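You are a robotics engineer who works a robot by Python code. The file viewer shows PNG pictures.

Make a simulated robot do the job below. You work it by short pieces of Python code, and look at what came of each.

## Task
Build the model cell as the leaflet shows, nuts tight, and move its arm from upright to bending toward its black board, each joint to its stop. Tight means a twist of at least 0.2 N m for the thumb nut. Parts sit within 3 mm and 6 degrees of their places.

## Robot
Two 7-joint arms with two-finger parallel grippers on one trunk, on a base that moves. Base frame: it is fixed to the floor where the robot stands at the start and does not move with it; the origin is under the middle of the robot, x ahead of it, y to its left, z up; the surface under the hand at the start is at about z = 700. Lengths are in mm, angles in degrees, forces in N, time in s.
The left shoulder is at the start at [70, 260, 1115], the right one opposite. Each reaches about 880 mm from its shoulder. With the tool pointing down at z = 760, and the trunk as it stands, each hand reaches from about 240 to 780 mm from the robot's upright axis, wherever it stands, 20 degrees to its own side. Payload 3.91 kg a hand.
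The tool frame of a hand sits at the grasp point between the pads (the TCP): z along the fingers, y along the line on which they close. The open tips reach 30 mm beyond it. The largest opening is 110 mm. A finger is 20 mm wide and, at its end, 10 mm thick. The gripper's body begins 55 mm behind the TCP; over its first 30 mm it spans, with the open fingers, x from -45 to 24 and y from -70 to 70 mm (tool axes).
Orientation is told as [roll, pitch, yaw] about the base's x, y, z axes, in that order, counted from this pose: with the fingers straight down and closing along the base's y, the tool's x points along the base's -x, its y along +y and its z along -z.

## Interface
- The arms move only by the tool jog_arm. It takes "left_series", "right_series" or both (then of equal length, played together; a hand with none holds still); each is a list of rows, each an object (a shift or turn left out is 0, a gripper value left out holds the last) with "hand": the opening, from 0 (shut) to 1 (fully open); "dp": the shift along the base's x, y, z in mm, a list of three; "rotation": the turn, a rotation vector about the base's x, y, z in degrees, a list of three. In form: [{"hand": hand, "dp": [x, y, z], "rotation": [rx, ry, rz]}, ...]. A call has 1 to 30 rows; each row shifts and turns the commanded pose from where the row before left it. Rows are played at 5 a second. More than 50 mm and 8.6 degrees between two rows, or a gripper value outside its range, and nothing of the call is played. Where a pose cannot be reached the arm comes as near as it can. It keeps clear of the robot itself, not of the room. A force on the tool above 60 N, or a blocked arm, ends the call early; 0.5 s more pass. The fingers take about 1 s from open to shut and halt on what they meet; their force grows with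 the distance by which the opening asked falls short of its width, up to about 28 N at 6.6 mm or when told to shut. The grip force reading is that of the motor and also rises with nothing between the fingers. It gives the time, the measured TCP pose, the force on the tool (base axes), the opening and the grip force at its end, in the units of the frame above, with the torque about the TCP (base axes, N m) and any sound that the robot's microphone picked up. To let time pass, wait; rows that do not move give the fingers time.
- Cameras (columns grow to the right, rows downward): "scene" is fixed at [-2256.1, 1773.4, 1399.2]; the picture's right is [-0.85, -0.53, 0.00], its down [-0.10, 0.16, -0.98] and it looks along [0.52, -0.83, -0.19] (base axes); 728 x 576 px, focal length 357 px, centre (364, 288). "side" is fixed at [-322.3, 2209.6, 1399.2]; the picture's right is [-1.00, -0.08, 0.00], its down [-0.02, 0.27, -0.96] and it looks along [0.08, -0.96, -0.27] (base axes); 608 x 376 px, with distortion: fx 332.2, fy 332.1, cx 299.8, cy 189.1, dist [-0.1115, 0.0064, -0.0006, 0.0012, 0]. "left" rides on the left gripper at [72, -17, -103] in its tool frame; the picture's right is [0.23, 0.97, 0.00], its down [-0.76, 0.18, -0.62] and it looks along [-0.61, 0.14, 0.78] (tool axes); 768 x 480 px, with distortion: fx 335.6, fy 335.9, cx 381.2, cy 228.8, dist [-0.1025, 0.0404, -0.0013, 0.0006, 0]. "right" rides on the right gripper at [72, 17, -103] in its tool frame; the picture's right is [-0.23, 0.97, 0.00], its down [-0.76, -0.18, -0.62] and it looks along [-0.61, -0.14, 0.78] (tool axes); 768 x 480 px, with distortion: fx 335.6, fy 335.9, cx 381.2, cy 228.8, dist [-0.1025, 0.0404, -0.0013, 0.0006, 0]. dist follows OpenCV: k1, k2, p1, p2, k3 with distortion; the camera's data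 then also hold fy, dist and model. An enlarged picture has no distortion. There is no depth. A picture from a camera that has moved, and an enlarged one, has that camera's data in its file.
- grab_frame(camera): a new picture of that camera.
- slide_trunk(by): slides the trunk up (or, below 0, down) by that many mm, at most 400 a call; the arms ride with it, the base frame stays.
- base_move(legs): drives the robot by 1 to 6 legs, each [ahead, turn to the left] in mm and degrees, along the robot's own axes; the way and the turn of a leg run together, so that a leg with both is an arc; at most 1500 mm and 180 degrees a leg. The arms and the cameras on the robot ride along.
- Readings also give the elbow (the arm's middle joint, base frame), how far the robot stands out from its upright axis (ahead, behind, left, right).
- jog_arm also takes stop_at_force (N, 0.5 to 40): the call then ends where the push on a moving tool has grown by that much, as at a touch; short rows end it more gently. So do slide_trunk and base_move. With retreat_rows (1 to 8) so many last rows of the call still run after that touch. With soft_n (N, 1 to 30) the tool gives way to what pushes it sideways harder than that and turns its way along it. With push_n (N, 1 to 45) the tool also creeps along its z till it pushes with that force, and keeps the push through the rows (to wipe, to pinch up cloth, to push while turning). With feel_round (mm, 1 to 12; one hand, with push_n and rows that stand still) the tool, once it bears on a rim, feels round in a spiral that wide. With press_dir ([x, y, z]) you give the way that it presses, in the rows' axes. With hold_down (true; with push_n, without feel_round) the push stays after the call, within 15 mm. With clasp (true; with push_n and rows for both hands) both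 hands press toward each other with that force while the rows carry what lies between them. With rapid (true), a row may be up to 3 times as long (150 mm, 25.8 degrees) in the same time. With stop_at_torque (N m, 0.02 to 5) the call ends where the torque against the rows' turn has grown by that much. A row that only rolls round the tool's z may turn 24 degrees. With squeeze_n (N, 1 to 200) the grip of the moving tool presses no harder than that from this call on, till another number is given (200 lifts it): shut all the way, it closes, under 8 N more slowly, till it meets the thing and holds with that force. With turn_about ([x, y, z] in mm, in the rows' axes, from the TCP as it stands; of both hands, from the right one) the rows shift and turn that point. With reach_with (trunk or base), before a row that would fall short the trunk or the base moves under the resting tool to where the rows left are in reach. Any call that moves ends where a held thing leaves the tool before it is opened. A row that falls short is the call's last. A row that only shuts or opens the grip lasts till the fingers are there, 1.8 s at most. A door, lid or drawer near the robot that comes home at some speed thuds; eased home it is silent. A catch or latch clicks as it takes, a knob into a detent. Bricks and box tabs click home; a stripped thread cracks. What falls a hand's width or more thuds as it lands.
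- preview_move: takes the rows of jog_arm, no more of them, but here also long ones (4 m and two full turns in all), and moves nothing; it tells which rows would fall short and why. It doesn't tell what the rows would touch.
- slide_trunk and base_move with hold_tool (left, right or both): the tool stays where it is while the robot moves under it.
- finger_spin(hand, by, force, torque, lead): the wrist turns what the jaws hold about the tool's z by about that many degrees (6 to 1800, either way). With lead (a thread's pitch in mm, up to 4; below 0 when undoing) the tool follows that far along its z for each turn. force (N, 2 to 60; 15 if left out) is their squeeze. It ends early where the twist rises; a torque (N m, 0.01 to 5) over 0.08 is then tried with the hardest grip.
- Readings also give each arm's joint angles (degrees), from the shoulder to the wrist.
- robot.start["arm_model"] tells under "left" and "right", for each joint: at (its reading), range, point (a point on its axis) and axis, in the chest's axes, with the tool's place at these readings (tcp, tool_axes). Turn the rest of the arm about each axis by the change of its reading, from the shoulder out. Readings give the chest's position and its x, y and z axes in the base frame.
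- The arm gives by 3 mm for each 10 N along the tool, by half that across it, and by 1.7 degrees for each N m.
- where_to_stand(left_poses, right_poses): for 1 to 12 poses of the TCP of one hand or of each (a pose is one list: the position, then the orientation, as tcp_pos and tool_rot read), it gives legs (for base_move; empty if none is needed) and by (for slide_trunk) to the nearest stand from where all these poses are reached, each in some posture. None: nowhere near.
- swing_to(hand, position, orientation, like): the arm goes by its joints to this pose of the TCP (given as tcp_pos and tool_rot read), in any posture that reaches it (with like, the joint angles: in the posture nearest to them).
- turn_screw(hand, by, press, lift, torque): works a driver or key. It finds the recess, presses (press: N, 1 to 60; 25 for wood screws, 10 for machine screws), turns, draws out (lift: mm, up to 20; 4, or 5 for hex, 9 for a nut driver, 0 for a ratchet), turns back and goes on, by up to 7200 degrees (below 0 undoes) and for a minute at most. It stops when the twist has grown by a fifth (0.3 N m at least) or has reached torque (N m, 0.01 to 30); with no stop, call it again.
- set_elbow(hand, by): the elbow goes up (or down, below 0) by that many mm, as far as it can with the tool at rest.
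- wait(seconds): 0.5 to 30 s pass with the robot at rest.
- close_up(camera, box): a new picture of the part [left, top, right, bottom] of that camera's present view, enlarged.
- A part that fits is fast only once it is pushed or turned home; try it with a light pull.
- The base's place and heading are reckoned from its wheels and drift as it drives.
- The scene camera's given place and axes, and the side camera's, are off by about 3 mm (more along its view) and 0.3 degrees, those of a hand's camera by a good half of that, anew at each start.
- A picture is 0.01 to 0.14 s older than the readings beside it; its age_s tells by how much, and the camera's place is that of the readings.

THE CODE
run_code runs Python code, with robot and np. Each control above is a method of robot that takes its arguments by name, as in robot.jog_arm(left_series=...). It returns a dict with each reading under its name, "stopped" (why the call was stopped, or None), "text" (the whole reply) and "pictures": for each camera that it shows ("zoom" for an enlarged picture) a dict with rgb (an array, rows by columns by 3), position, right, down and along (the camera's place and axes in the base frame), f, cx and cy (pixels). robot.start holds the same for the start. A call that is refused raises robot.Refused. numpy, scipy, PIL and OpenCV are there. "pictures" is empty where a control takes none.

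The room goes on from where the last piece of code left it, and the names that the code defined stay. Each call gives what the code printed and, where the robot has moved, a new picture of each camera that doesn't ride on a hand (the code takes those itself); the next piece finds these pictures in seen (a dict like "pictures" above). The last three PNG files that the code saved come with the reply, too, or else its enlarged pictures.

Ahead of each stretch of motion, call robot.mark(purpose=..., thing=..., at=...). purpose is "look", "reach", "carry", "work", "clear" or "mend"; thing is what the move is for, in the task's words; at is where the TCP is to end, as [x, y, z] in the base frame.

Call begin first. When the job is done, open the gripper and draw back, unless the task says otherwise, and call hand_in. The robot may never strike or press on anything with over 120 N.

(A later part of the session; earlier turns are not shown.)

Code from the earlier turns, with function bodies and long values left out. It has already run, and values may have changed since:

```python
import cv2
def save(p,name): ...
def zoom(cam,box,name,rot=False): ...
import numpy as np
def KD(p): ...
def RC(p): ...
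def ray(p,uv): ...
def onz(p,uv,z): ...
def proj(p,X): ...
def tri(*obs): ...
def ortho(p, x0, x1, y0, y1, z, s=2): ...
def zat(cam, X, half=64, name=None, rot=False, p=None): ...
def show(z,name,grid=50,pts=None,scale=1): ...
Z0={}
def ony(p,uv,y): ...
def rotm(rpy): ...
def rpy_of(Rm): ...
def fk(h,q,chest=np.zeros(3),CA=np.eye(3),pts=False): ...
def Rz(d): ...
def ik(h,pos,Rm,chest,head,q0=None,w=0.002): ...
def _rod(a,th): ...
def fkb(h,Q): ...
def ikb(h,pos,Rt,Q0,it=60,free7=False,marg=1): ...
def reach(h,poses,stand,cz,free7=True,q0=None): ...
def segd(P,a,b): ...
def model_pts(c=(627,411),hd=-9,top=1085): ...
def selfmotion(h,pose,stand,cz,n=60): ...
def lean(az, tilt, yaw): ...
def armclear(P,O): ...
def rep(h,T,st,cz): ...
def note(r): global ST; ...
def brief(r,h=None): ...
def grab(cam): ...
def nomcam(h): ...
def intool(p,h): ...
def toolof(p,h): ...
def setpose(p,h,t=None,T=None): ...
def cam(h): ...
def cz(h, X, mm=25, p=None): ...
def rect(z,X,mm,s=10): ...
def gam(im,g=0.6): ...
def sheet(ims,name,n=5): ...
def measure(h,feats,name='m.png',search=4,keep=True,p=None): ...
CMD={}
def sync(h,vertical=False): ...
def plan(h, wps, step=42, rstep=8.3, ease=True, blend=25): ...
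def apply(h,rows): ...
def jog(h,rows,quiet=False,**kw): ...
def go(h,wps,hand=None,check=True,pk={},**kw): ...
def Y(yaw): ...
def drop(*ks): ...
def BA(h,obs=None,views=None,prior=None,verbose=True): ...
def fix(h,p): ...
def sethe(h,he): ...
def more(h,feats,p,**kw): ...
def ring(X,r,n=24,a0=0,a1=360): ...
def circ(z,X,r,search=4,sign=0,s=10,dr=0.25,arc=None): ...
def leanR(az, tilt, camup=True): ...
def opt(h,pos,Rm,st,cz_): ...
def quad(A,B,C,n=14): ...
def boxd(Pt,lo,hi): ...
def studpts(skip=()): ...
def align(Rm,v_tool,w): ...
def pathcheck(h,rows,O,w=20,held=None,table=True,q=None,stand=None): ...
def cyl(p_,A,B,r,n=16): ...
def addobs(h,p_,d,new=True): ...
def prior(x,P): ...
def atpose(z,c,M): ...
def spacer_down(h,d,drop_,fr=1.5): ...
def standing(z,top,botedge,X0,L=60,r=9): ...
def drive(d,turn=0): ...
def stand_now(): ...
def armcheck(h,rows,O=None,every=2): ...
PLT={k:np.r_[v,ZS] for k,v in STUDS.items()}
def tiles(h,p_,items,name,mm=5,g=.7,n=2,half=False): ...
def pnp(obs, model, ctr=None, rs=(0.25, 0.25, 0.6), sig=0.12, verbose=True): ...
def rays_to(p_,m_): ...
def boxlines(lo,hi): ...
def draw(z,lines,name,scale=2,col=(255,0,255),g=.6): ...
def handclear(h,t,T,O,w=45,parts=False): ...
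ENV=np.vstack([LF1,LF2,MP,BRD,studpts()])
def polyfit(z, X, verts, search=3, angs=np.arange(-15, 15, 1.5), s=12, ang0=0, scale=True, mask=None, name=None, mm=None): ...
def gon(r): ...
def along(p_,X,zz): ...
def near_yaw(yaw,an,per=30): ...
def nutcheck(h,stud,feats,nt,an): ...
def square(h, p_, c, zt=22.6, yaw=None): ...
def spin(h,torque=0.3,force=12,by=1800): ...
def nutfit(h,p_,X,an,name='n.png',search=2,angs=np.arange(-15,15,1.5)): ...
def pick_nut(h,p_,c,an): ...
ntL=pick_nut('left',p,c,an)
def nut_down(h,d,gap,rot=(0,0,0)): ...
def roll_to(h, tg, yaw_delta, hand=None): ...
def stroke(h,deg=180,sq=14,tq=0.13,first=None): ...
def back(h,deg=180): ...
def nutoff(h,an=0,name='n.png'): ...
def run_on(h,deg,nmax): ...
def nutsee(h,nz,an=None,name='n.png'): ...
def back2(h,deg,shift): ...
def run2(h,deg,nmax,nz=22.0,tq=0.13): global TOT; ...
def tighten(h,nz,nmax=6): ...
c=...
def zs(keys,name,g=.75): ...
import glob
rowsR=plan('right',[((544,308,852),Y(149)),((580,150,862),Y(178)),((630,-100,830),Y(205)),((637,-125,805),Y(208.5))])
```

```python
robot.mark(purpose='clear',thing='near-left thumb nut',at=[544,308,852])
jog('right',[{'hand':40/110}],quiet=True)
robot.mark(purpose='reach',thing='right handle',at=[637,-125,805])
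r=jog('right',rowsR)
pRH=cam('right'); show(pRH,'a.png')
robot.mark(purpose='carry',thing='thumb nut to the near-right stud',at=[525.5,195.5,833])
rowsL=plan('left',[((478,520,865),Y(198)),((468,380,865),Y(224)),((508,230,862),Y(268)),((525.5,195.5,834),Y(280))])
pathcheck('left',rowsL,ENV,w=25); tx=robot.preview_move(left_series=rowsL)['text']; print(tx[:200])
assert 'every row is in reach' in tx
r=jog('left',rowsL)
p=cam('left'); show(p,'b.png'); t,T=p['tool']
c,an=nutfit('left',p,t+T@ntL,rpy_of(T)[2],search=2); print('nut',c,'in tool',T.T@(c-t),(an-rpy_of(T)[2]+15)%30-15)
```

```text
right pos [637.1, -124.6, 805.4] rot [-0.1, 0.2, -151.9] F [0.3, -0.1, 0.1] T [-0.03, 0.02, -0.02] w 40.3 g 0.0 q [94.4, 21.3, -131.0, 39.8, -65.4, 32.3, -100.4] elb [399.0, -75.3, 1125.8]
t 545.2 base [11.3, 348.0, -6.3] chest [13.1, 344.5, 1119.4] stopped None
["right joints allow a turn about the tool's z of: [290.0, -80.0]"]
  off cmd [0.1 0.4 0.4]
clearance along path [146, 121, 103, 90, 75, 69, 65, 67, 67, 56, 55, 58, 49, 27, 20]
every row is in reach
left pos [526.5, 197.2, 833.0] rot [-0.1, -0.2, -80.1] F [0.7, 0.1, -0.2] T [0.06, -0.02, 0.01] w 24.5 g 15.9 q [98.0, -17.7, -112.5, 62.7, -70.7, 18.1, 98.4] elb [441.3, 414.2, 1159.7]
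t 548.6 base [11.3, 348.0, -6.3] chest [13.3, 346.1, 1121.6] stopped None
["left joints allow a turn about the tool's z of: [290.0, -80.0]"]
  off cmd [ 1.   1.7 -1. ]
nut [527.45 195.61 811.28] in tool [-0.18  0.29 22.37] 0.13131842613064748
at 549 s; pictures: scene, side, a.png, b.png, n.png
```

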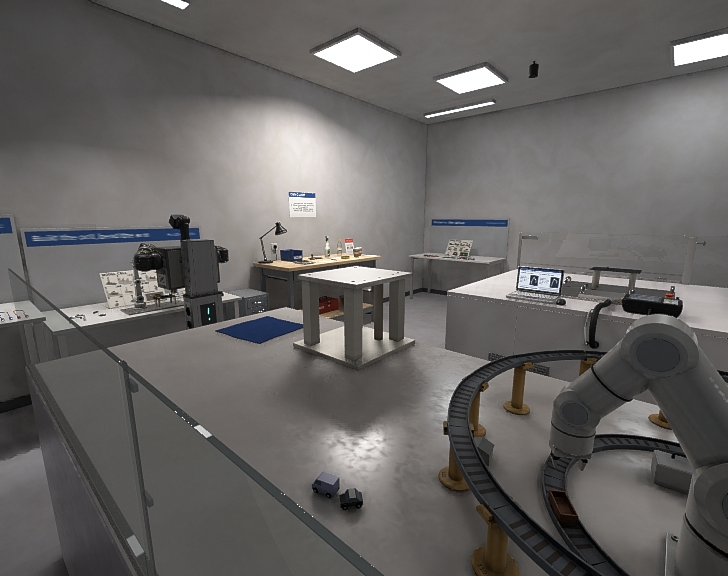

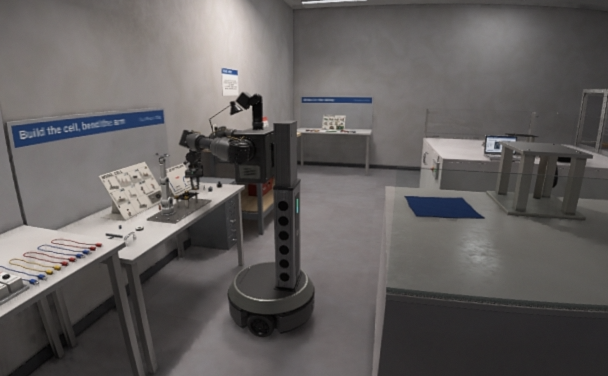

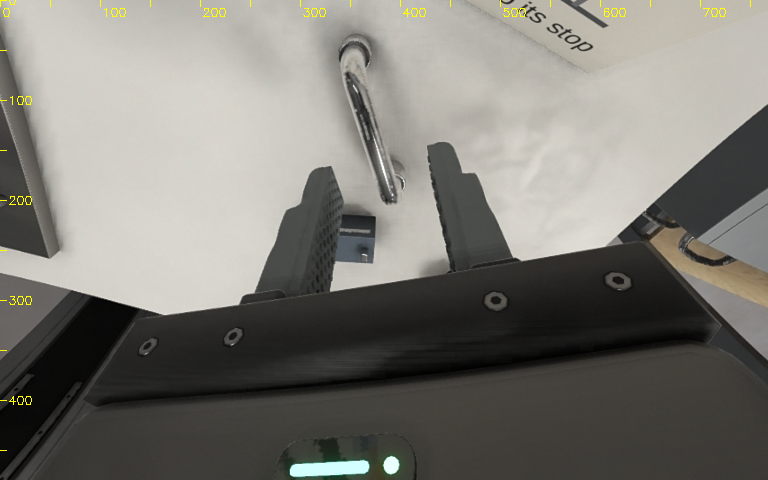

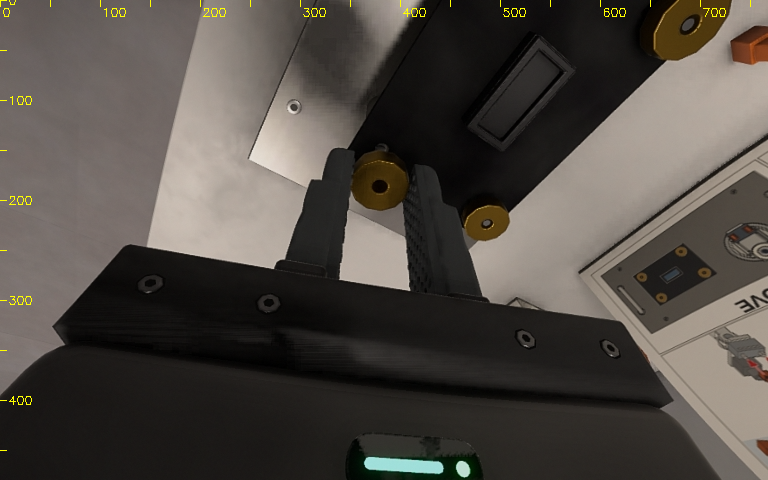

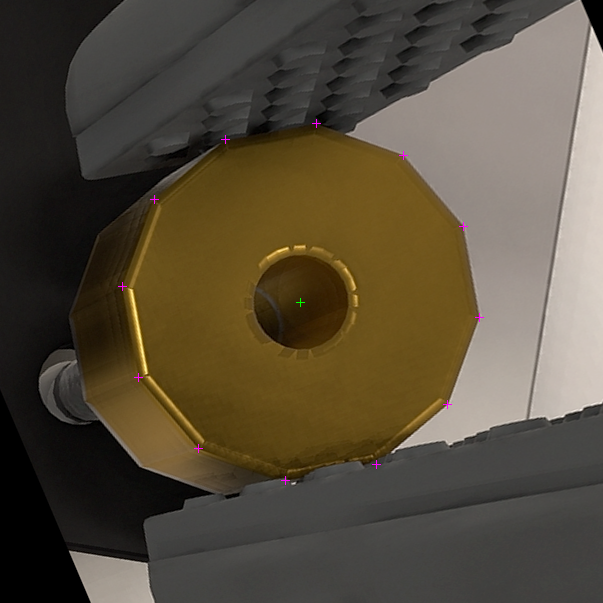

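```python
off=np.array([0,2.5,0])
m=measure('left',{'FL':(PLT['FL']+off,2.0,0,.35),'FR':(PLT['FR']+off,2.0,0,.35),'sNR':(PLT['sNR']+off,2.1,0,.35)},p=p,search=3.5,keep=False)
tf,x=pnp(rays_to(p,m),PLT)
S=tf(PLT['NR']); print('NR tip',S,'nut',c,'delta',S[:2]-c[:2],'gap',c[2]-13.3-S[2])
z=cz('left',np.r_[S[:2],776],9,p); zz=dict(z); zz['rgb']=gam(z['rgb'],.6)
a_=np.linspace(0,2*np.pi,16,endpoint=False)
show(zz,'c.png',pts=np.r_[np.array([np.r_[S[:2],h_] for h_ in (S[2]-13,S[2]-10,S[2]-6,S[2])]),np.c_[S[0]+3*np.cos(a_),S[1]+3*np.sin(a_),np.full(16,S[2]-13)]])
```

```text
FL [615.53 298.56 787.3 ] r 1.99
FR [597.12 183.78 787.3 ] r 1.99
sNR [474.02 174.24 712.3 ] r 2.46
shift [2.13 2.62 0.48] turn [-0.02 -0.08  0.16] res {'FL': np.float64(0.02), 'FR': np.float64(0.03), 'sNR': np.float64(0.02)}
NR tip [527.58 195.2  787.74] nut [527.45 195.61 811.28] delta [ 0.13 -0.41] gap 10.236655814157189
at 549 s; pictures: m.png, c.png
```

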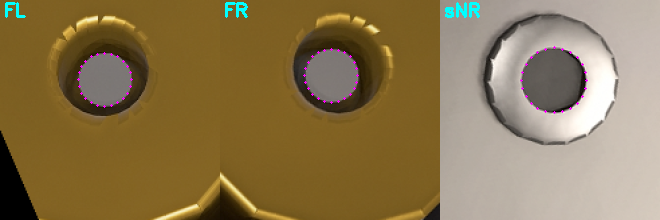

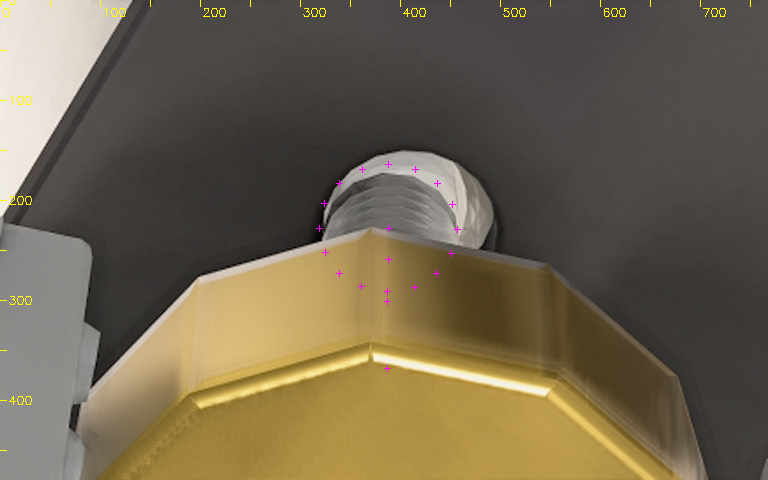

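```python
Z0['sockL']=cz('left',np.array([571.5,246.8,782]),22,p); TF_sockL=tf
robot.mark(purpose='carry',thing='thumb nut onto the near-right stud',at=[526.6,196.8,815.2])
ok=nut_down('left',(0.1,-0.4),10.2); print(ok)
p,c,an,e,off=nutsee('left',22.3)
if ok:
    robot.mark(purpose='work',thing='near-right thumb nut: run it on',at=[526.6,196.8,811])
    r,a_=stroke('left',240,sq=20); TOT=a_
    p,c,an,e,off=nutsee('left',22.3)
zz=dict(Z0['sockL']); zz['rgb']=gam(zz['rgb'],.5); show(zz,'c.png')
```

```text
left pos [526.6, 195.0, 813.9] rot [0.0, -0.3, -80.2] F [-0.2, 0.3, -0.4] T [-0.01, -0.03, 0.03] w 24.5 g 16.0 q [95.9, -18.1, -113.5, 61.4, -69.7, 17.0, 97.7] elb [442.5, 412.9, 1148.2]
t 550.9 base [11.3, 348.0, -6.3] chest [13.2, 346.0, 1121.6] stopped stopped in row 9 (left hand): the force on the tool changed by as much as was asked; the commanded pose now lies on the row's line, as far along as the tool got
["left joints allow a turn about the tool's z of: [290.0, -80.0]", "stopped in row 9 (left hand): the force on the tool changed by as much as was asked; the commanded pose now lies on the row's line, as far along as the tool got"]
  off cmd [ 1.  -0.1  2.1]
went 19.100000000000023 full 17.799999999999997
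True
   in tool [-0.38  0.29 22.86] flats off 0.0 nut z 792.6
rolled 240 F0 [0.1, 1.2, 0.0] F [2.0, -2.1, -2.3] T [0.04, -0.03, 0.04] pos [526.2, 195.9, 814.2] [-0.1, -0.1, 39.9] q7 -136.6 None
   in tool [ 0.07  0.12 22.18] flats off 1.1 nut z 793.8
at 554 s; pictures: scene, side, n.png, c.png
```

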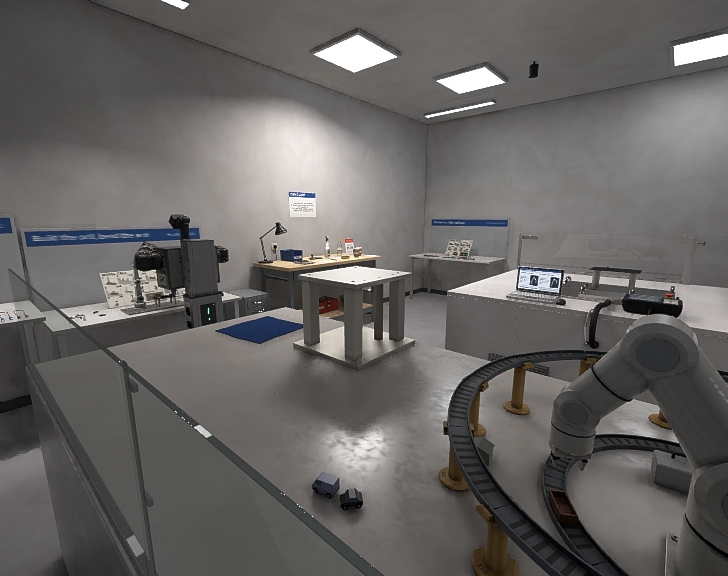

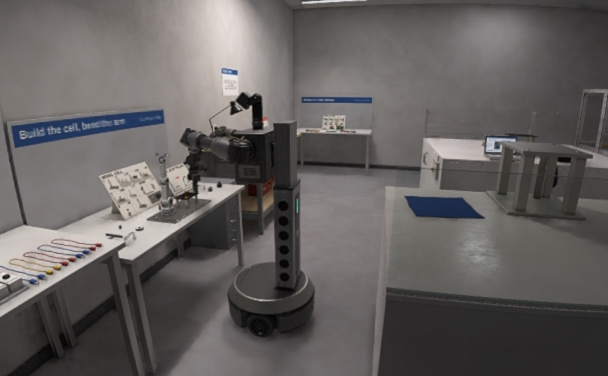

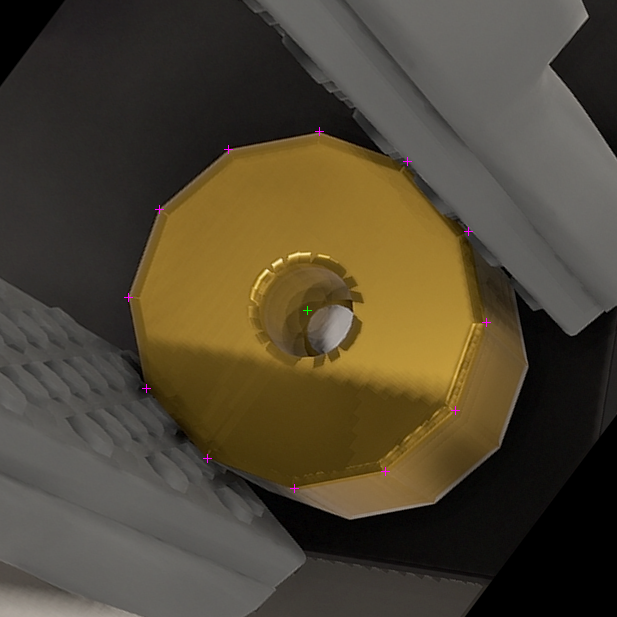

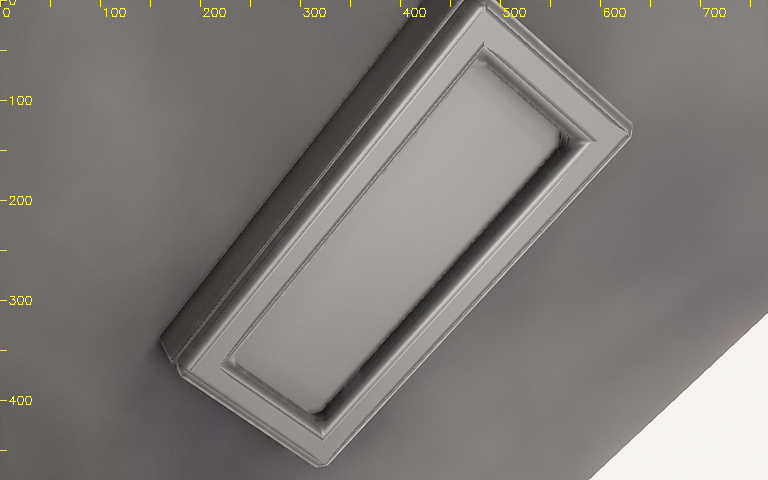

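```python
back2('left',240,None)
p,c,an,e,off=nutsee('left',22.2)
t,T=p['tool']; d=T@np.array([e[0],e[1],0])
r,a_=stroke('left',240,first=(d[0]*.85,d[1]*.85,0) if np.hypot(*e[:2])>1.3 else None); TOT+=a_
p,c,an,e,off=nutsee('left',e[2])
if not r['stopped'] and abs(off)<9:
    back2('left',240,None)
    r,nz=run2('left',240,5,e[2])
```

```text
in tool [-1.22  0.85 22.98] flats off 0.4 nut z 791.7
rolled 240 F0 [-0.2, 0.5, 0.1] F [-2.6, 0.9, 0.4] T [-0.05, 0.02, 0.03] pos [525.2, 194.6, 813.9] [0.2, 0.1, 39.7] q7 -135.8 None
   in tool [-1.3   0.31 23.1 ] flats off -5.5 nut z 791.3
rolled 240 F0 [0.4, 0.2, 1.1] F [0.7, 0.4, -0.1] T [0.07, -0.01, -0.04] pos [528.0, 197.0, 812.0] [0.0, -0.2, 39.9] q7 -135.9 None
   in tool [-1.48  1.09 24.13] flats off 8.7 nut z 788.4
check
total 720.2
at 570 s; pictures: scene, side, n.png
```

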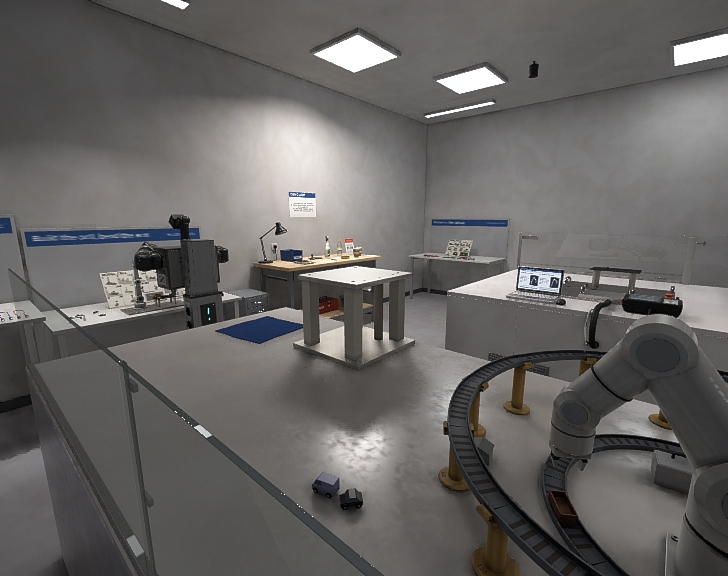

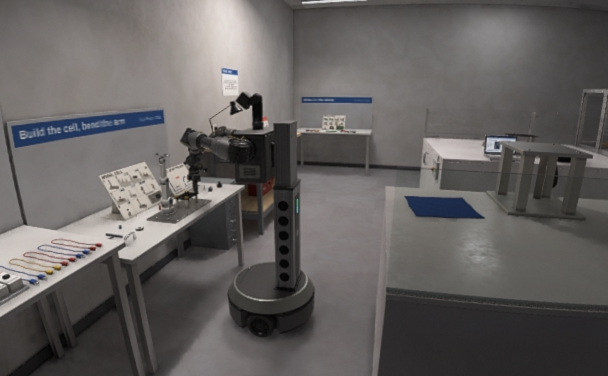

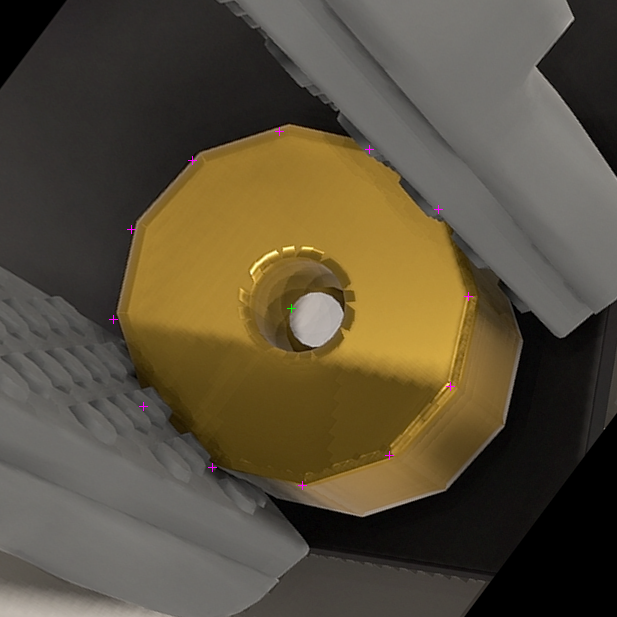

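```python
for i in range(5):
    back2('left',240,None)
    r,a_=stroke('left',240); TOT+=a_
    p,c,an,e,off=nutsee('left',22.0)
    if r['stopped'] or np.hypot(*e[:2])>2.5: break
print(TOT)
```

```text
rolled 240 F0 [0.0, 0.0, 0.4] F [-0.3, 0.1, 0.3] T [0.02, -0.04, 0.01] pos [527.1, 195.9, 810.1] [-0.1, -0.3, 40.0] q7 -136.2 None
   in tool [ 0.14  0.29 21.48] flats off -7.6 nut z 790.8
rolled 240 F0 [0.7, -1.5, -0.5] F [0.1, 0.8, 1.1] T [-0.01, 0.01, 0.0] pos [526.2, 196.9, 810.4] [-0.1, -0.2, 39.9] q7 -135.7 None
   in tool [ 0.07  0.2  20.95] flats off 8.0 nut z 790.2
rolled 240 F0 [0.6, -1.2, 0.9] F [3.2, 3.1, 0.1] T [0.01, -0.02, 0.01] pos [527.5, 196.0, 809.0] [0.1, -0.3, 39.9] q7 -136.1 None
   in tool [ 0.98  0.27 20.78] flats off -7.6 nut z 788.4
left pos [526.3, 196.5, 808.7] rot [-0.2, -0.3, -166.4] F [1.0, 0.5, 0.4] T [0.02, -0.03, 0.02] w 23.5 g 7.8 q [98.9, -19.8, -121.7, 63.3, -61.8, 22.8, 16.4] elb [439.3, 402.2, 1160.4]
t 597.8 base [11.3, 348.0, -6.3] chest [12.7, 345.2, 1122.5] stopped stopped in row 6 (left hand): the torque grew by the amount asked; the commanded pose is now the measured one
["left joints allow a turn about the tool's z of: [200.0, -170.0]", 'stopped in row 6 (left hand): the torque grew by the amount asked; the commanded pose is now the measured one']
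  off cmd [-1.19  2.4  -0.53]
rolled 86 F0 [-0.6, 1.3, 1.2] F [1.0, 0.5, 0.4] T [0.02, -0.03, 0.02] pos [526.3, 196.5, 808.7] [-0.2, -0.3, -166.4] q7 16.4 stopped in row 6 (left hand): the torque grew by the amount asked; the commanded pose is now the measured one
   in tool [-2.15  0.58 22.53] flats off 8.9 nut z 786.5
1526.8000000000002
at 598 s; pictures: scene, side, n.png
```

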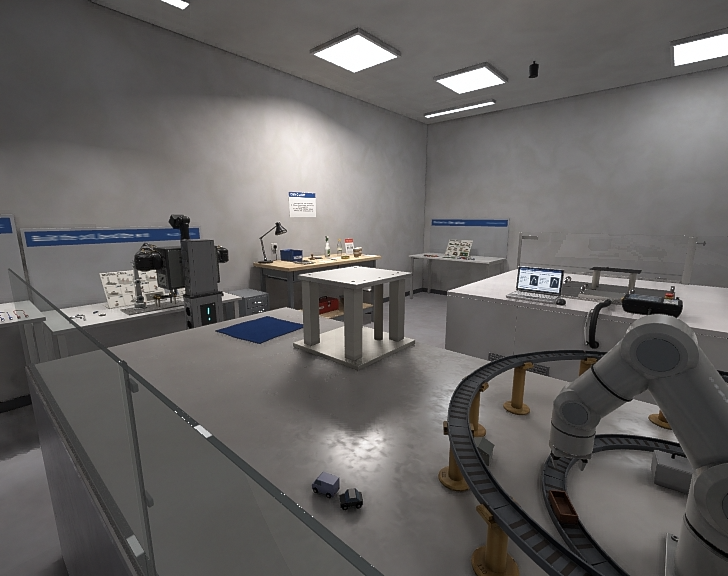

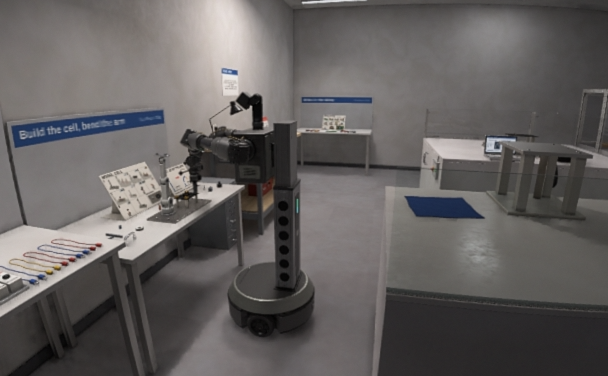

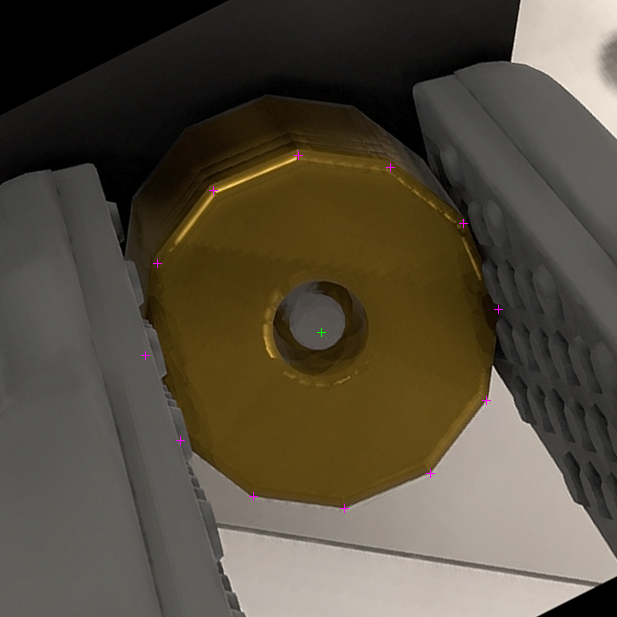

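```python
robot.mark(purpose='work',thing='near-right thumb nut: tighten',at=[526.3,196.5,808.7])
r=jog('left',[{'hand':0}],squeeze_n=200,quiet=True); print(r['left_ft_torque'])
p,c,an,e,off=nutsee('left',20.8); print('nut angle %.1f'%(an%30))
for i in range(4):
    r=jog('left',[{'rotation':[0,0,-3]}]*(4 if i==0 else 3)+[{}]*2,quiet=True)
    p,c,an,e,off=nutsee('left',20.8); print(r['left_ft_torque'],r['left_tool_rot'],r['left_force'],r['left_grip_width'],'nut angle %.1f'%(an%30))
    if r['left_ft_torque'][2]>0.29: break
```

```text
[-0.08, -0.03, 0.01]
   in tool [-0.58  0.27 20.4 ] flats off 9.0 nut z 788.6
nut angle 22.6
   in tool [-0.57  0.3  20.39] flats off 10.6 nut z 788.4
[0.07, -0.11, 0.36] [-0.1, -0.1, -177.8] [1.3, -2.3, 0.3] 23.1 nut angle 12.7
at 599 s; pictures: scene, side, n.png
```

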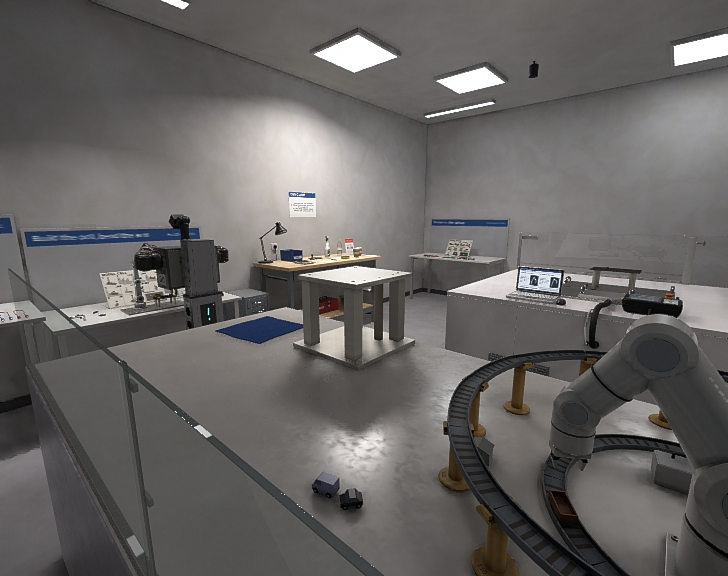

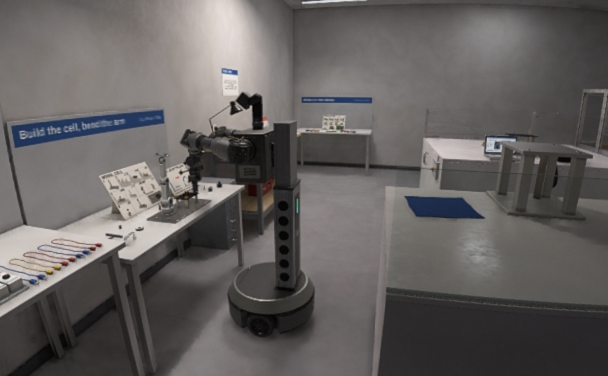

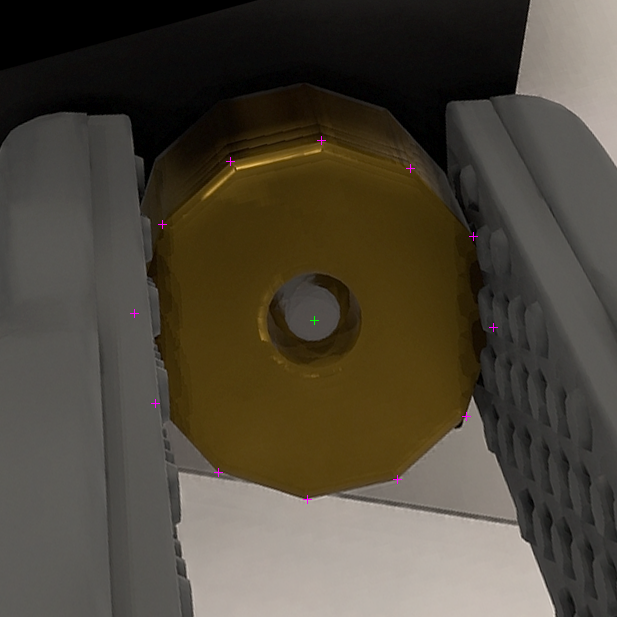

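```python
zl=Z0['L_blue']; zr=Z0['R3_blue']; print(zl['rgb'].shape,zr['rgb'].shape, zl['position'], zr['position'])
topL=[(238,284),(506,155),(534,260),(269,383)]; botL=[(227,263),(488,139)]
B=[onz(zl,q,698.6) for q in botL]; print('bottom',B,np.linalg.norm(B[0]-B[1]))
for hh in (10,12,14,16):
    Tt=np.array([onz(zl,q,698.6+hh) for q in topL]); print(hh,Tt[:2],np.linalg.norm(Tt[0]-Tt[1]),np.linalg.norm(Tt[2]-Tt[1]),np.linalg.norm(Tt[0]-Tt[3]),Tt.mean(0),np.degrees(np.arctan2(*(Tt[1]-Tt[0]+Tt[2]-Tt[3])[1::-1])))
topR=[(1007-768,201),(1265-768,248),(1259-768,324),(1003-768,279)]; botR=[(1024-768,158),(1279-768,204)]
B=[onz(zr,q,698.6) for q in botR]; print('bottom',B,np.linalg.norm(B[0]-B[1]))
for hh in (10,12,14,16):
    Tt=np.array([onz(zr,q,698.6+hh) for q in topR]); print(hh,Tt[:2],np.linalg.norm(Tt[0]-Tt[1]),np.linalg.norm(Tt[2]-Tt[1]),Tt.mean(0),np.degrees(np.arctan2(*(Tt[1]-Tt[0]+Tt[2]-Tt[3])[1::-1])))
zs_=Z0['sockL']
for hh in (780,781,782,783):
    I=np.array([onz(zs_,q,hh) for q in [(221,363),(484,42),(597,140),(323,438)]]); print(hh,I.mean(0),np.linalg.norm(I[0]-I[1]),np.linalg.norm(I[1]-I[2]),np.linalg.norm(I[2]-I[3]),np.linalg.norm(I[3]-I[0]),np.degrees(np.arctan2(*(I[1]-I[0]+I[2]-I[3])[1::-1])))
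print(onz(zs_,(160,343),774.7),[onz(zs_,(177,368),hh) for hh in (779,780,781,782)])
print(TF_sockL(np.mean([PLT[k] for k in('FL','NL','FR','NR')],0)))
```

```text
(480, 768, 3) (480, 768, 3) [ 731.7  546.7 1147.1] [ 456.1  518.3 1290. ]
bottom [array([812.56, 618.81, 698.6 ]), array([794.41, 649.44, 698.6 ])] 35.60169538528378
10 [[813.03 619.14 708.6 ]
 [794.52 649.89 708.6 ]] 35.89583979546549 13.2733870217666 13.06052915138197 [809.44 637.87 708.6 ] 120.87442451128022
12 [[812.66 618.81 710.6 ]
 [794.23 649.42 710.6 ]] 35.732118747536894 13.212847058218001 13.0009600333073 [809.08 637.46 710.6 ] 120.87442451128007
14 [[812.29 618.48 712.6 ]
 [793.94 648.95 712.6 ]] 35.56839769960851 13.15230709466938 12.941390915232686 [808.73 637.04 712.6 ] 120.87442451128017
16 [[811.91 618.15 714.6 ]
 [793.66 648.48 714.6 ]] 35.40467665168001 13.091767131120722 12.881821797158075 [808.37 636.62 714.6 ] 120.87442451128001
bottom [array([808.54, 623.31, 698.6 ]), array([790.41, 654.11, 698.6 ])] 35.741703233529066
10 [[809.85 623.6  708.6 ]
 [791.81 654.5  708.6 ]] 35.77627333188884 12.55426820734248 [806.22 642.35 708.6 ] 120.4225589738558
12 [[808.63 623.24 710.6 ]
 [790.66 654.03 710.6 ]] 35.65320393618221 12.511081870199893 [805.02 641.93 710.6 ] 120.42255897385571
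14 [[807.42 622.88 712.6 ]
 [789.5  653.56 712.6 ]] 35.53013454047569 12.467895533057442 [803.81 641.5  712.6 ] 120.4225589738558
16 [[806.2  622.51 714.6 ]
 [788.35 653.09 714.6 ]] 35.40706514476922 12.424709195914833 [802.61 641.07 714.6 ] 120.4225589738558
780 [575.88 246.62 780.  ] 40.87270921499488 18.133284529887487 41.4180982084473 17.70240917012104 80.90074640151576
781 [575.38 246.74 781.  ] 40.60747269869595 18.015611654510753 41.14932248274855 17.5875323873347 80.90074640151572
782 [574.88 246.86 782.  ] 40.342236182396995 17.897938779134027 40.88054675704974 17.472655604548372 80.90074640151568
783 [574.38 246.98 783.  ] 40.07699966609811 17.780265903757304 40.61177103135097 17.357778821761922 80.90074640151573
[557.68 225.83 774.7 ] [array([559.69, 225.01, 779.  ]), array([559.3 , 225.27, 780.  ]), array([558.9 , 225.53, 781.  ]), array([558.51, 225.79, 782.  ])]
[571.37 246.83 787.78]
at 599 s; pictures: none, as the robot has not moved
```

```python
st,cz_=stand_now(); print(st,cz_)
hd=np.radians(st[2])
for d in (0,40,60,80,100):
    s2=np.array(st,float); s2[0]+=d*np.cos(hd); s2[1]+=d*np.sin(hd)
    for ch in (1020,1070,1120):
        print(d,ch,'plug',opt('left',[807,639,735],Y(120.7),s2,ch),'| up',opt('left',[807,639,770],Y(120.7),s2,ch)[:4])
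    for ch in (1070,1120,1180):
        print('      socket',ch,opt('left',[574,247,812],Y(80.7),s2,ch))
```

```text
(12.9, 344.8, np.float64(-6.499634512448681)) 1123.0
0 1020 plug none | up none
0 1070 plug none | up none
0 1120 plug none | up none
      socket 1070 [  96.  -11. -101.   57.  -83.   11. -115.] [ 102.  -12. -115.   63.  -70.   23. -107.] elb z 1100-1134 cl 41..54
      socket 1120 [  88.  -11.  -98.   53.  -83.    3. -119.] [  96.  -12. -116.   60.  -69.   18. -108.] elb z 1106-1145 cl 38..52
      socket 1180 [  79.  -12.  -92.   44.  -83.   -7. -127.] [  89.  -14. -117.   54.  -67.   14. -112.] elb z 1112-1158 cl 39..57
40 1020 plug none | up none
40 1070 plug none | up none
40 1120 plug none | up none
      socket 1070 [  96.   -7.  -98.   72.  -83.    8. -104.] [ 101.   -8. -109.   75.  -73.   16.  -99.] elb z 1102-1133 cl 10..22
      socket 1120 [  89.   -7.  -97.   69.  -83.    1. -107.] [  95.   -8. -110.   73.  -72.   11. -101.] elb z 1107-1144 cl 7..22
      socket 1180 [  80.   -8.  -94.   62.  -83.   -8. -113.] [  88.  -10. -112.   68.  -69.    7. -104.] elb z 1111-1158 cl 8..28
60 1020 plug [  92.   11. -143.   21.  -68.   49. -124.] [  97.   15. -146.   34.  -58.   47. -112.] elb z 1010-1039 cl 109..126 | up [  9
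60 1070 plug [  87.   11. -145.   19.  -60.   50. -119.] [  90.   13. -146.   28.  -55.   47. -113.] elb z 1025-1044 cl 103..115 | up [  9
60 1120 plug none | up [  8
      socket 1070 [ 96.  -6. -98.  78. -83.   7. -99.] [ 101.   -7. -107.   81.  -74.   14.  -95.] elb z 1103-1132 cl -4..9
      socket 1120 [  89.   -6.  -97.   75.  -83.    0. -101.] [  95.   -7. -109.   79.  -72.    9.  -96.] elb z 1108-1145 cl -7..11
      socket 1180 [  80.   -7.  -95.   69.  -83.   -8. -107.] [ 100.  -14. -133.   79.  -46.   17.  -86.] elb z 1111-1221 cl -5..55
80 1020 plug [  91.   17. -110.   23.  -83.   18. -136.] [ 102.   20. -146.   51.  -52.   40. -104.] elb z 1016-1073 cl 133..154 | up [  9
80 1070 plug [  86.   14. -117.   17.  -77.   25. -136.] [  97.   19. -146.   47.  -49.   39. -103.] elb z 1029-1086 cl 111..148 | up [  8
80 1120 plug [  82.   13. -130.   18.  -66.   35. -127.] [  90.   17. -146.   41.  -46.   39. -103.] elb z 1048-1092 cl 103..137 | up [  8
      socket 1070 [ 96.  -5. -97.  84. -83.   6. -94.] [ 101.   -6. -106.   86.  -74.   12.  -90.] elb z 1104-1135 cl -17..-1
      socket 1120 [ 89.  -5. -97.  81. -83.  -0. -96.] [ 103.   -9. -121.   87.  -58.   15.  -86.] elb z 1108-1189 cl -19..30
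      socket 1180 [  80.   -6.  -96.   75.  -83.   -9. -102.] [ 100.  -14. -132.   84.  -47.   14.  -83.] elb z 1111-1223 cl -17..50
100 1020 plug [  92.   27. -103.   43.  -83.   10. -126.] [ 106.   23. -146.   61.  -50.   35.  -99.] elb z 1024-1092 cl 171..187 | up [  9
100 1070 plug [  84.   25.  -92.   35.  -83.    0. -133.] [ 100.   22. -146.   58.  -46.   33.  -99.] elb z 1031-1106 cl 168..177 | up [  8
100 1120 plug [  78.   21.  -89.   25.  -79.   -2. -139.] [  92.   21. -143.   51.  -46.   32. -101.] elb z 1048-1111 cl 148..163 | up [  8
      socket 1070 [ 96.  -5. -97.  89. -83.   6. -89.] [ 107.   -7. -113.   93.  -64.   16.  -82.] elb z 1104-1168 cl -28..13
      socket 1120 [ 89.  -5. -97.  86. -83.  -1. -92.] [ 105.  -10. -122.   92.  -55.   14.  -81.] elb z 1108-1199 cl -27..31
      socket 1180 [ 80.  -5. -96.  81. -83.  -9. -97.] [ 102.  -15. -134.   89.  -43.   13.  -78.] elb z 1111-1236 cl -25..54
at 599 s; pictures: none, as the robot has not moved
```

```python
for tilt in (12,15,18,22,26):
    for cu in (True,False):
        Rp=leanR(210.7,tilt,cu); pos=np.array([807,639,704.5])-Rp[:,2]*27
        print(tilt,cu,[ (ch,opt('left',pos,Rp,st,ch)) for ch in (1040,1120)])
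Rp=leanR(170.7,18,False); print(opt('left',np.array([574,247,790])-Rp[:,2]*27,Rp,st,1100))
Rp=leanR(170.7,18,True); print(opt('left',np.array([574,247,790])-Rp[:,2]*27,Rp,st,1100))
p=cam('left'); show(p,'a.png')
```

```text
12 True [(1040, 'none'), (1120, 'none')]
12 False [(1040, 'none'), (1120, 'none')]
15 True [(1040, '[  88.    7. -144.   17.  -56.   37.  -24.] [  91.    9. -146.   25.  -52.   35.  -18.] elb z 1001-1020 cl 99..107'), (1120, 'none')]
15 False [(1040, '[  88.    7. -144.   16.  -56.   37.  156.] [  90.    9. -145.   24.  -53.   35.  161.] elb z 1001-1017 cl 99..106'), (1120, 'none')]
18 True [(1040, '[  89.   11. -126.   21.  -63.   18.  -33.] [  95.   12. -146.   37.  -48.   27.  -12.] elb z 1012-1045 cl 108..112'), (1120, 'none')]
18 False [(1040, '[  87.    9. -124.   14.  -64.   18.  143.] [  93.   13. -139.   33.  -54.   24.  162.] elb z 1003-1035 cl 104..112'), (1120, 'none')]
22 True [(1040, '[  90.   17. -119.   36.  -61.    4.  -27.] [  97.   14. -146.   46.  -46.   19.   -7.] elb z 1028-1060 cl 102..115'), (1120, '[  79.    8. -123.   13.  -55.   12.  -34.] [  85.   11. -146.   33.  -42.   20.   -9.] elb z 1029-1064 cl 100..105')]
22 False [(1040, '[ 86.  18. -98.  29. -68. -11. 139.] [  94.   15. -136.   42.  -53.   14.  164.] elb z 1009-1047 cl 106..135'), (1120, '[  79.    8. -123.   13.  -55.   12.  146.] [  83.   11. -135.   27.  -49.   16.  161.] elb z 1028-1051 cl 99..127')]
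26 True [(1040, '[  91.   20. -117.   44.  -60.   -4.  -24.] [  98.   15. -146.   52.  -45.   11.   -4.] elb z 1032-1068 cl 96..111'), (1120, '[  80.   16. -111.   31.  -55.   -7.  -32.] [  87.   12. -146.   41.  -41.   11.   -5.] elb z 1045-1077 cl 96..115')]
26 False [(1040, '[ 85.  22. -95.  40. -67. -19. 143.] [  95.   17. -134.   49.  -52.    5.  167.] elb z 1006-1053 cl 101..131'), (1120, '[ 76.  17. -90.  28. -57. -21. 133.] [  84.   14. -132.   36.  -48.    5.  163.] elb z 1030-1063 cl 101..133')]
[ 90.  -4. -96.  79. -82. -17. 171.] [ 112.  -14. -134.   87.  -45.    5. -170.] elb z 1096-1215 cl 49..98
[ 89.  -4. -94.  79. -83. -18. -10.] [ 110.  -13. -131.   87.  -48.    4.    8.] elb z 1090-1207 cl 48..94
at 599 s; pictures: a.png
```

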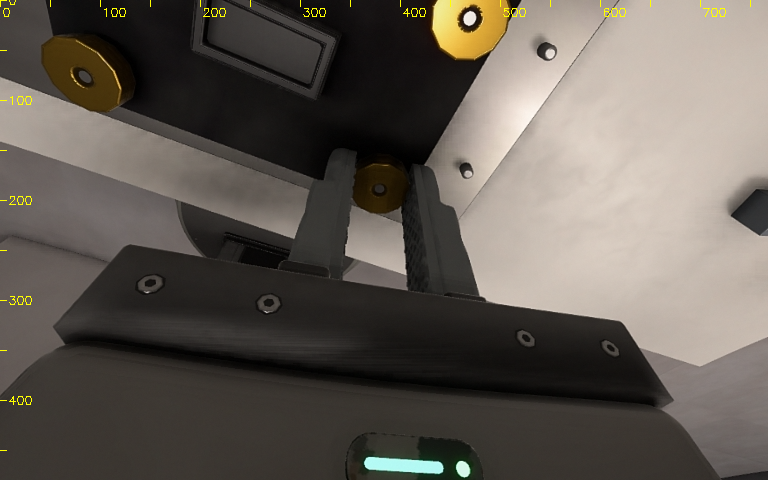

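```python
Z0['sockL2']=cz('left',np.array([574,247,782]),22,p)
m=measure('left',{'NL':(PLT['NL']+[1,2.5,0],2.0,0,.35),'FR':(PLT['FR']+[1,2.5,0],2.0,0,.35),'pFR':(PLT['pFR']+[1,2.5,0],2.2,0,.35),'pNR':(PLT['pNR']+[1,2.5,0],2.2,0,.35)},p=p,search=3.5,keep=False)
TF_sockL2,x=pnp(rays_to(p,m),PLT)
zz=dict(Z0['sockL2']); zz['rgb']=gam(zz['rgb'],.5); show(zz,'c.png')
sync('left',True)
dv=85*np.array([np.cos(hd),np.sin(hd),0])
hov=np.array([807,639,772])-dv; print(hov)
rowsL=plan('left',[((524,200,856),Y(182)),((462,380,862),Y(176)),((490,540,855),Y(158)),((640,640,815),Y(132)),(hov,Y(120.7))])
print(len(rowsL)); pathcheck('left',rowsL,ENV,w=35); armcheck('left',rowsL); print(robot.preview_move(left_series=rowsL)['text'][:300])
print(handclear('left',np.array([807,639,735.]),Y(120.7),ENV,35,True),handclear('left',np.array([807,639,775.]),Y(120.7),ENV,35,True))
s2=np.array(st,float); s2[:2]+=dv[:2]
for ch in (1090,1123,1150): print(ch,opt('left',[807,639,735],Y(120.7),s2,ch),'| R',opt('right',CMD['right'][0],CMD['right'][1],s2,ch))
```

```text
NL [545.05 309.08 787.3 ] r 1.97
FR [596.05 183.37 787.3 ] r 1.98
pFR [590.77 119.54 720.24] r 2.53
pNR [512.33 131.55 719.8 ] r 2.48
shift [1.6  1.92 0.16] turn [ 0.07 -0.02  0.28] res {'NL': np.float64(0.08), 'FR': np.float64(0.09), 'pFR': np.float64(0.1), 'pNR': np.float64(0.14)}
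[722.55 648.62 772.  ]
17
clearance along path [16, 38, 53, 60, 38, 32, 34, 33, 51, 73, 84, 103, 120, 140, 155, 156, 139]
arm clearance ['77..118', '71..105', '72..72', '67..67', '74..75', '92..93', '118..125', '146..167', '143..155']
every row is in reach
{'fing': np.float64(101.68905564148888), 'body': np.float64(111.96389601233763), 'cam': np.float64(56.97551459586845), 'wrist': np.float64(117.80488245770186)} {'fing': np.float64(110.94023146341375), 'body': np.float64(125.4495564343795), 'cam': np.float64(73.12609358412686), 'wrist': np.float64(133.55671367943575)}
1090 [  83.   15. -110.   16.  -77.   19. -138.] [  95.   19. -146.   48.  -47.   37. -101.] elb z 1036-1096 cl 111..150 | R [  93.   41. -100.   74.  -83.    4.  -92.] [ 111.   34. -140.   82.  -54.   22.  -78.] elb z 1098-1182 cl 442..457
1123 [  81.   14. -122.   17.  -69.   29. -131.] [  90.   18. -146.   44.  -45.   37. -102.] elb z 1049-1099 cl 105..142 | R [ 88.  41. -98.  72. -81.   1. -94.] [ 107.   34. -141.   80.  -51.   20.  -78.] elb z 1108-1193 cl 443..461
1150 [  79.   12. -132.   17.  -62.   36. -124.] [  86.   17. -146.   38.  -44.   38. -103.] elb z 1058-1098 cl 100..133 | R [ 85.  41. -97.  70. -79.  -0. -95.] [ 103.   34. -141.   78.  -49.   19.  -78.] elb z 1117-1202 cl 444..463
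at 599 s; pictures: scene, side, m.png, c.png
```

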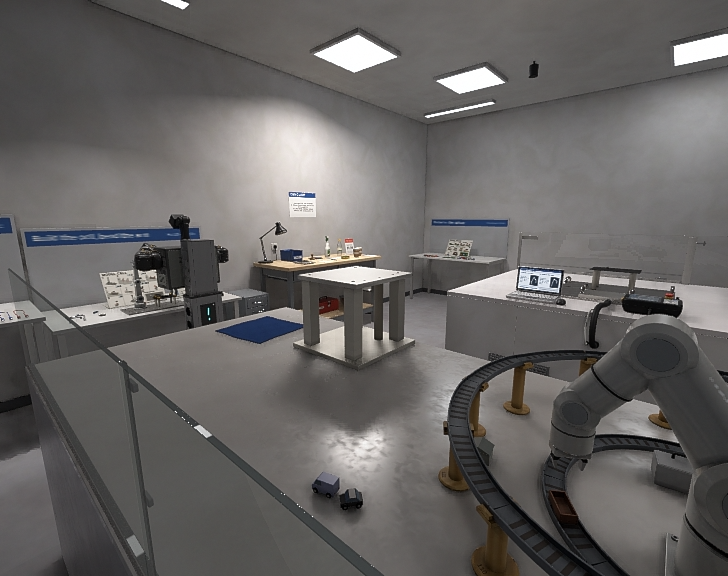

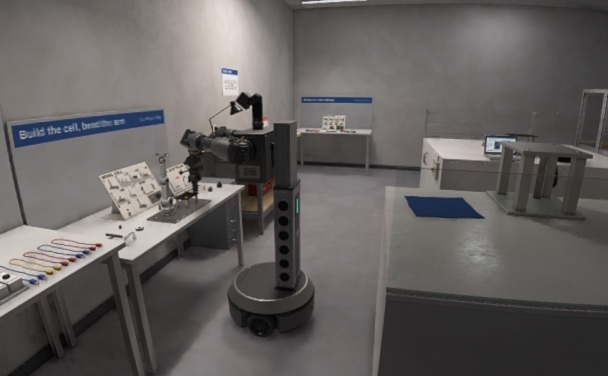

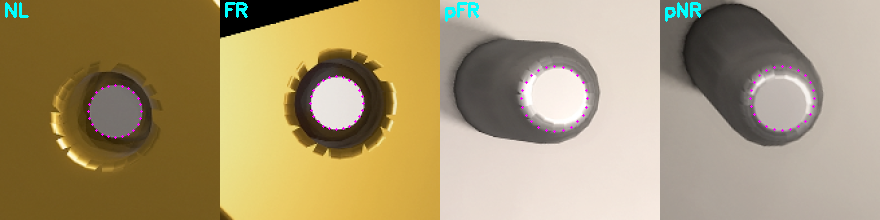

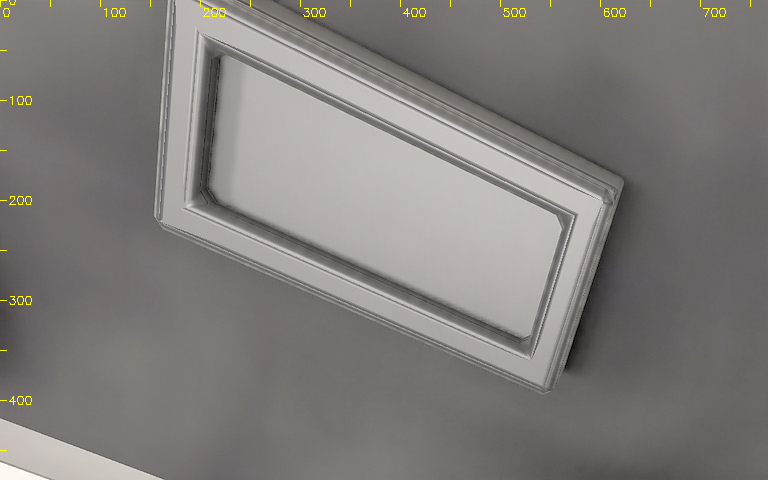

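```python
def inv_tf(tf):
    o=tf(np.zeros(3)); A=np.array([tf(e_)-o for e_ in np.eye(3)]); return lambda X:(np.array(X)-o)@np.linalg.inv(A)
def tri_plt(items):
    A=np.zeros((3,3)); b=np.zeros(3); R_=[]
    for z,q,tf in items:
        o,d=ray(z,q); iv=inv_tf(tf); o2=iv(o); d2=iv(o+d)-o2; d2/=np.linalg.norm(d2); M_=np.eye(3)-np.outer(d2,d2); A+=M_; b+=M_@o2; R_.append((o2,d2))
    X=np.linalg.solve(A,b); return X,[np.linalg.norm(np.cross(X-o,d)).round(2) for o,d in R_]
SK=[]
for q1,q2 in [((221,363),(532,359)),((484,42),(185,208)),((597,140),(199,32)),((323,438),(578,214))]:
    X,e_=tri_plt([(Z0['sockL'],q1,TF_sockL),(Z0['sockL2'],q2,TF_sockL2)]); print(X,e_); SK.append(X)
SK=np.array(SK); print(SK.mean(0),np.linalg.norm(SK[0]-SK[1]),np.linalg.norm(SK[1]-SK[2]),np.degrees(np.arctan2(*(SK[1]-SK[0]+SK[2]-SK[3])[1::-1])))
robot.mark(purpose='clear',thing='near-right thumb nut',at=[524,200,856])
jog('left',[{'hand':36/110}],quiet=True)
robot.mark(purpose='reach',thing='blue plug',at=[807,639,772])
rowsL=plan('left',[((524,200,856),Y(182)),((456,380,862),Y(178)),((482,540,855),Y(160)),((640,640,815),Y(132)),(hov,Y(120.7))])
tx=robot.preview_move(left_series=rowsL)['text']; assert 'every row is in reach' in tx, tx
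r=jog('left',rowsL)
if not r['stopped']:
    r=robot.base_move(legs=[[85,0]],hold_tool='right'); brief(r); sync('left',True); sync('right',True)
p=cam('left'); show(p,'a.png')
```

```text
[558.67 226.94 786.89] [np.float64(0.15), np.float64(0.15)]
[564.69 265.52 787.11] [np.float64(0.0), np.float64(0.0)]
[581.43 262.78 787.5 ] [np.float64(0.09), np.float64(0.09)]
[575.25 223.94 786.94] [np.float64(0.04), np.float64(0.04)]
[570.01 244.79 787.11] 39.04070528029337 16.96361007751592 81.03987897310994
left pos [721.5, 649.1, 769.3] rot [0.0, -0.5, 120.0] F [0.6, 1.0, -0.2] T [-0.01, 0.01, 0.0] w 36.1 g 0.1 q [91.3, 20.1, -130.1, 40.1, -63.2, 29.8, -116.6] elb [485.3, 662.6, 1102.8]
t 604.3 base [11.2, 348.0, -6.3] chest [12.8, 345.2, 1113.9] stopped None
["left joints allow a turn about the tool's z of: [70.0, -310.0]"]
  off cmd [-1.05  0.48 -2.7 ]
left pos [806.2, 639.0, 771.1] rot [-0.1, -0.5, 120.0] F [-0.4, 0.6, 0.0] T [0.02, -0.05, -0.03] w 36.1 g 0.0 q [91.4, 20.1, -130.1, 40.2, -63.2, 29.7, -116.4] elb [568.1, 651.4, 1103.2]
right pos [635.6, -126.0, 805.1] rot [0.0, 0.3, -152.0] F [0.1, 0.0, -0.4] T [0.02, 0.0, 0.03] w 40.3 g 0.0 q [99.5, 39.3, -120.1, 77.0, -67.8, 12.4, -86.3] elb [417.5, -182.8, 1152.0]
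t 606.5 base [96.3, 335.6, -6.5] chest [96.1, 335.6, 1114.7] stopped None
at 607 s; pictures: scene, side, a.png
```

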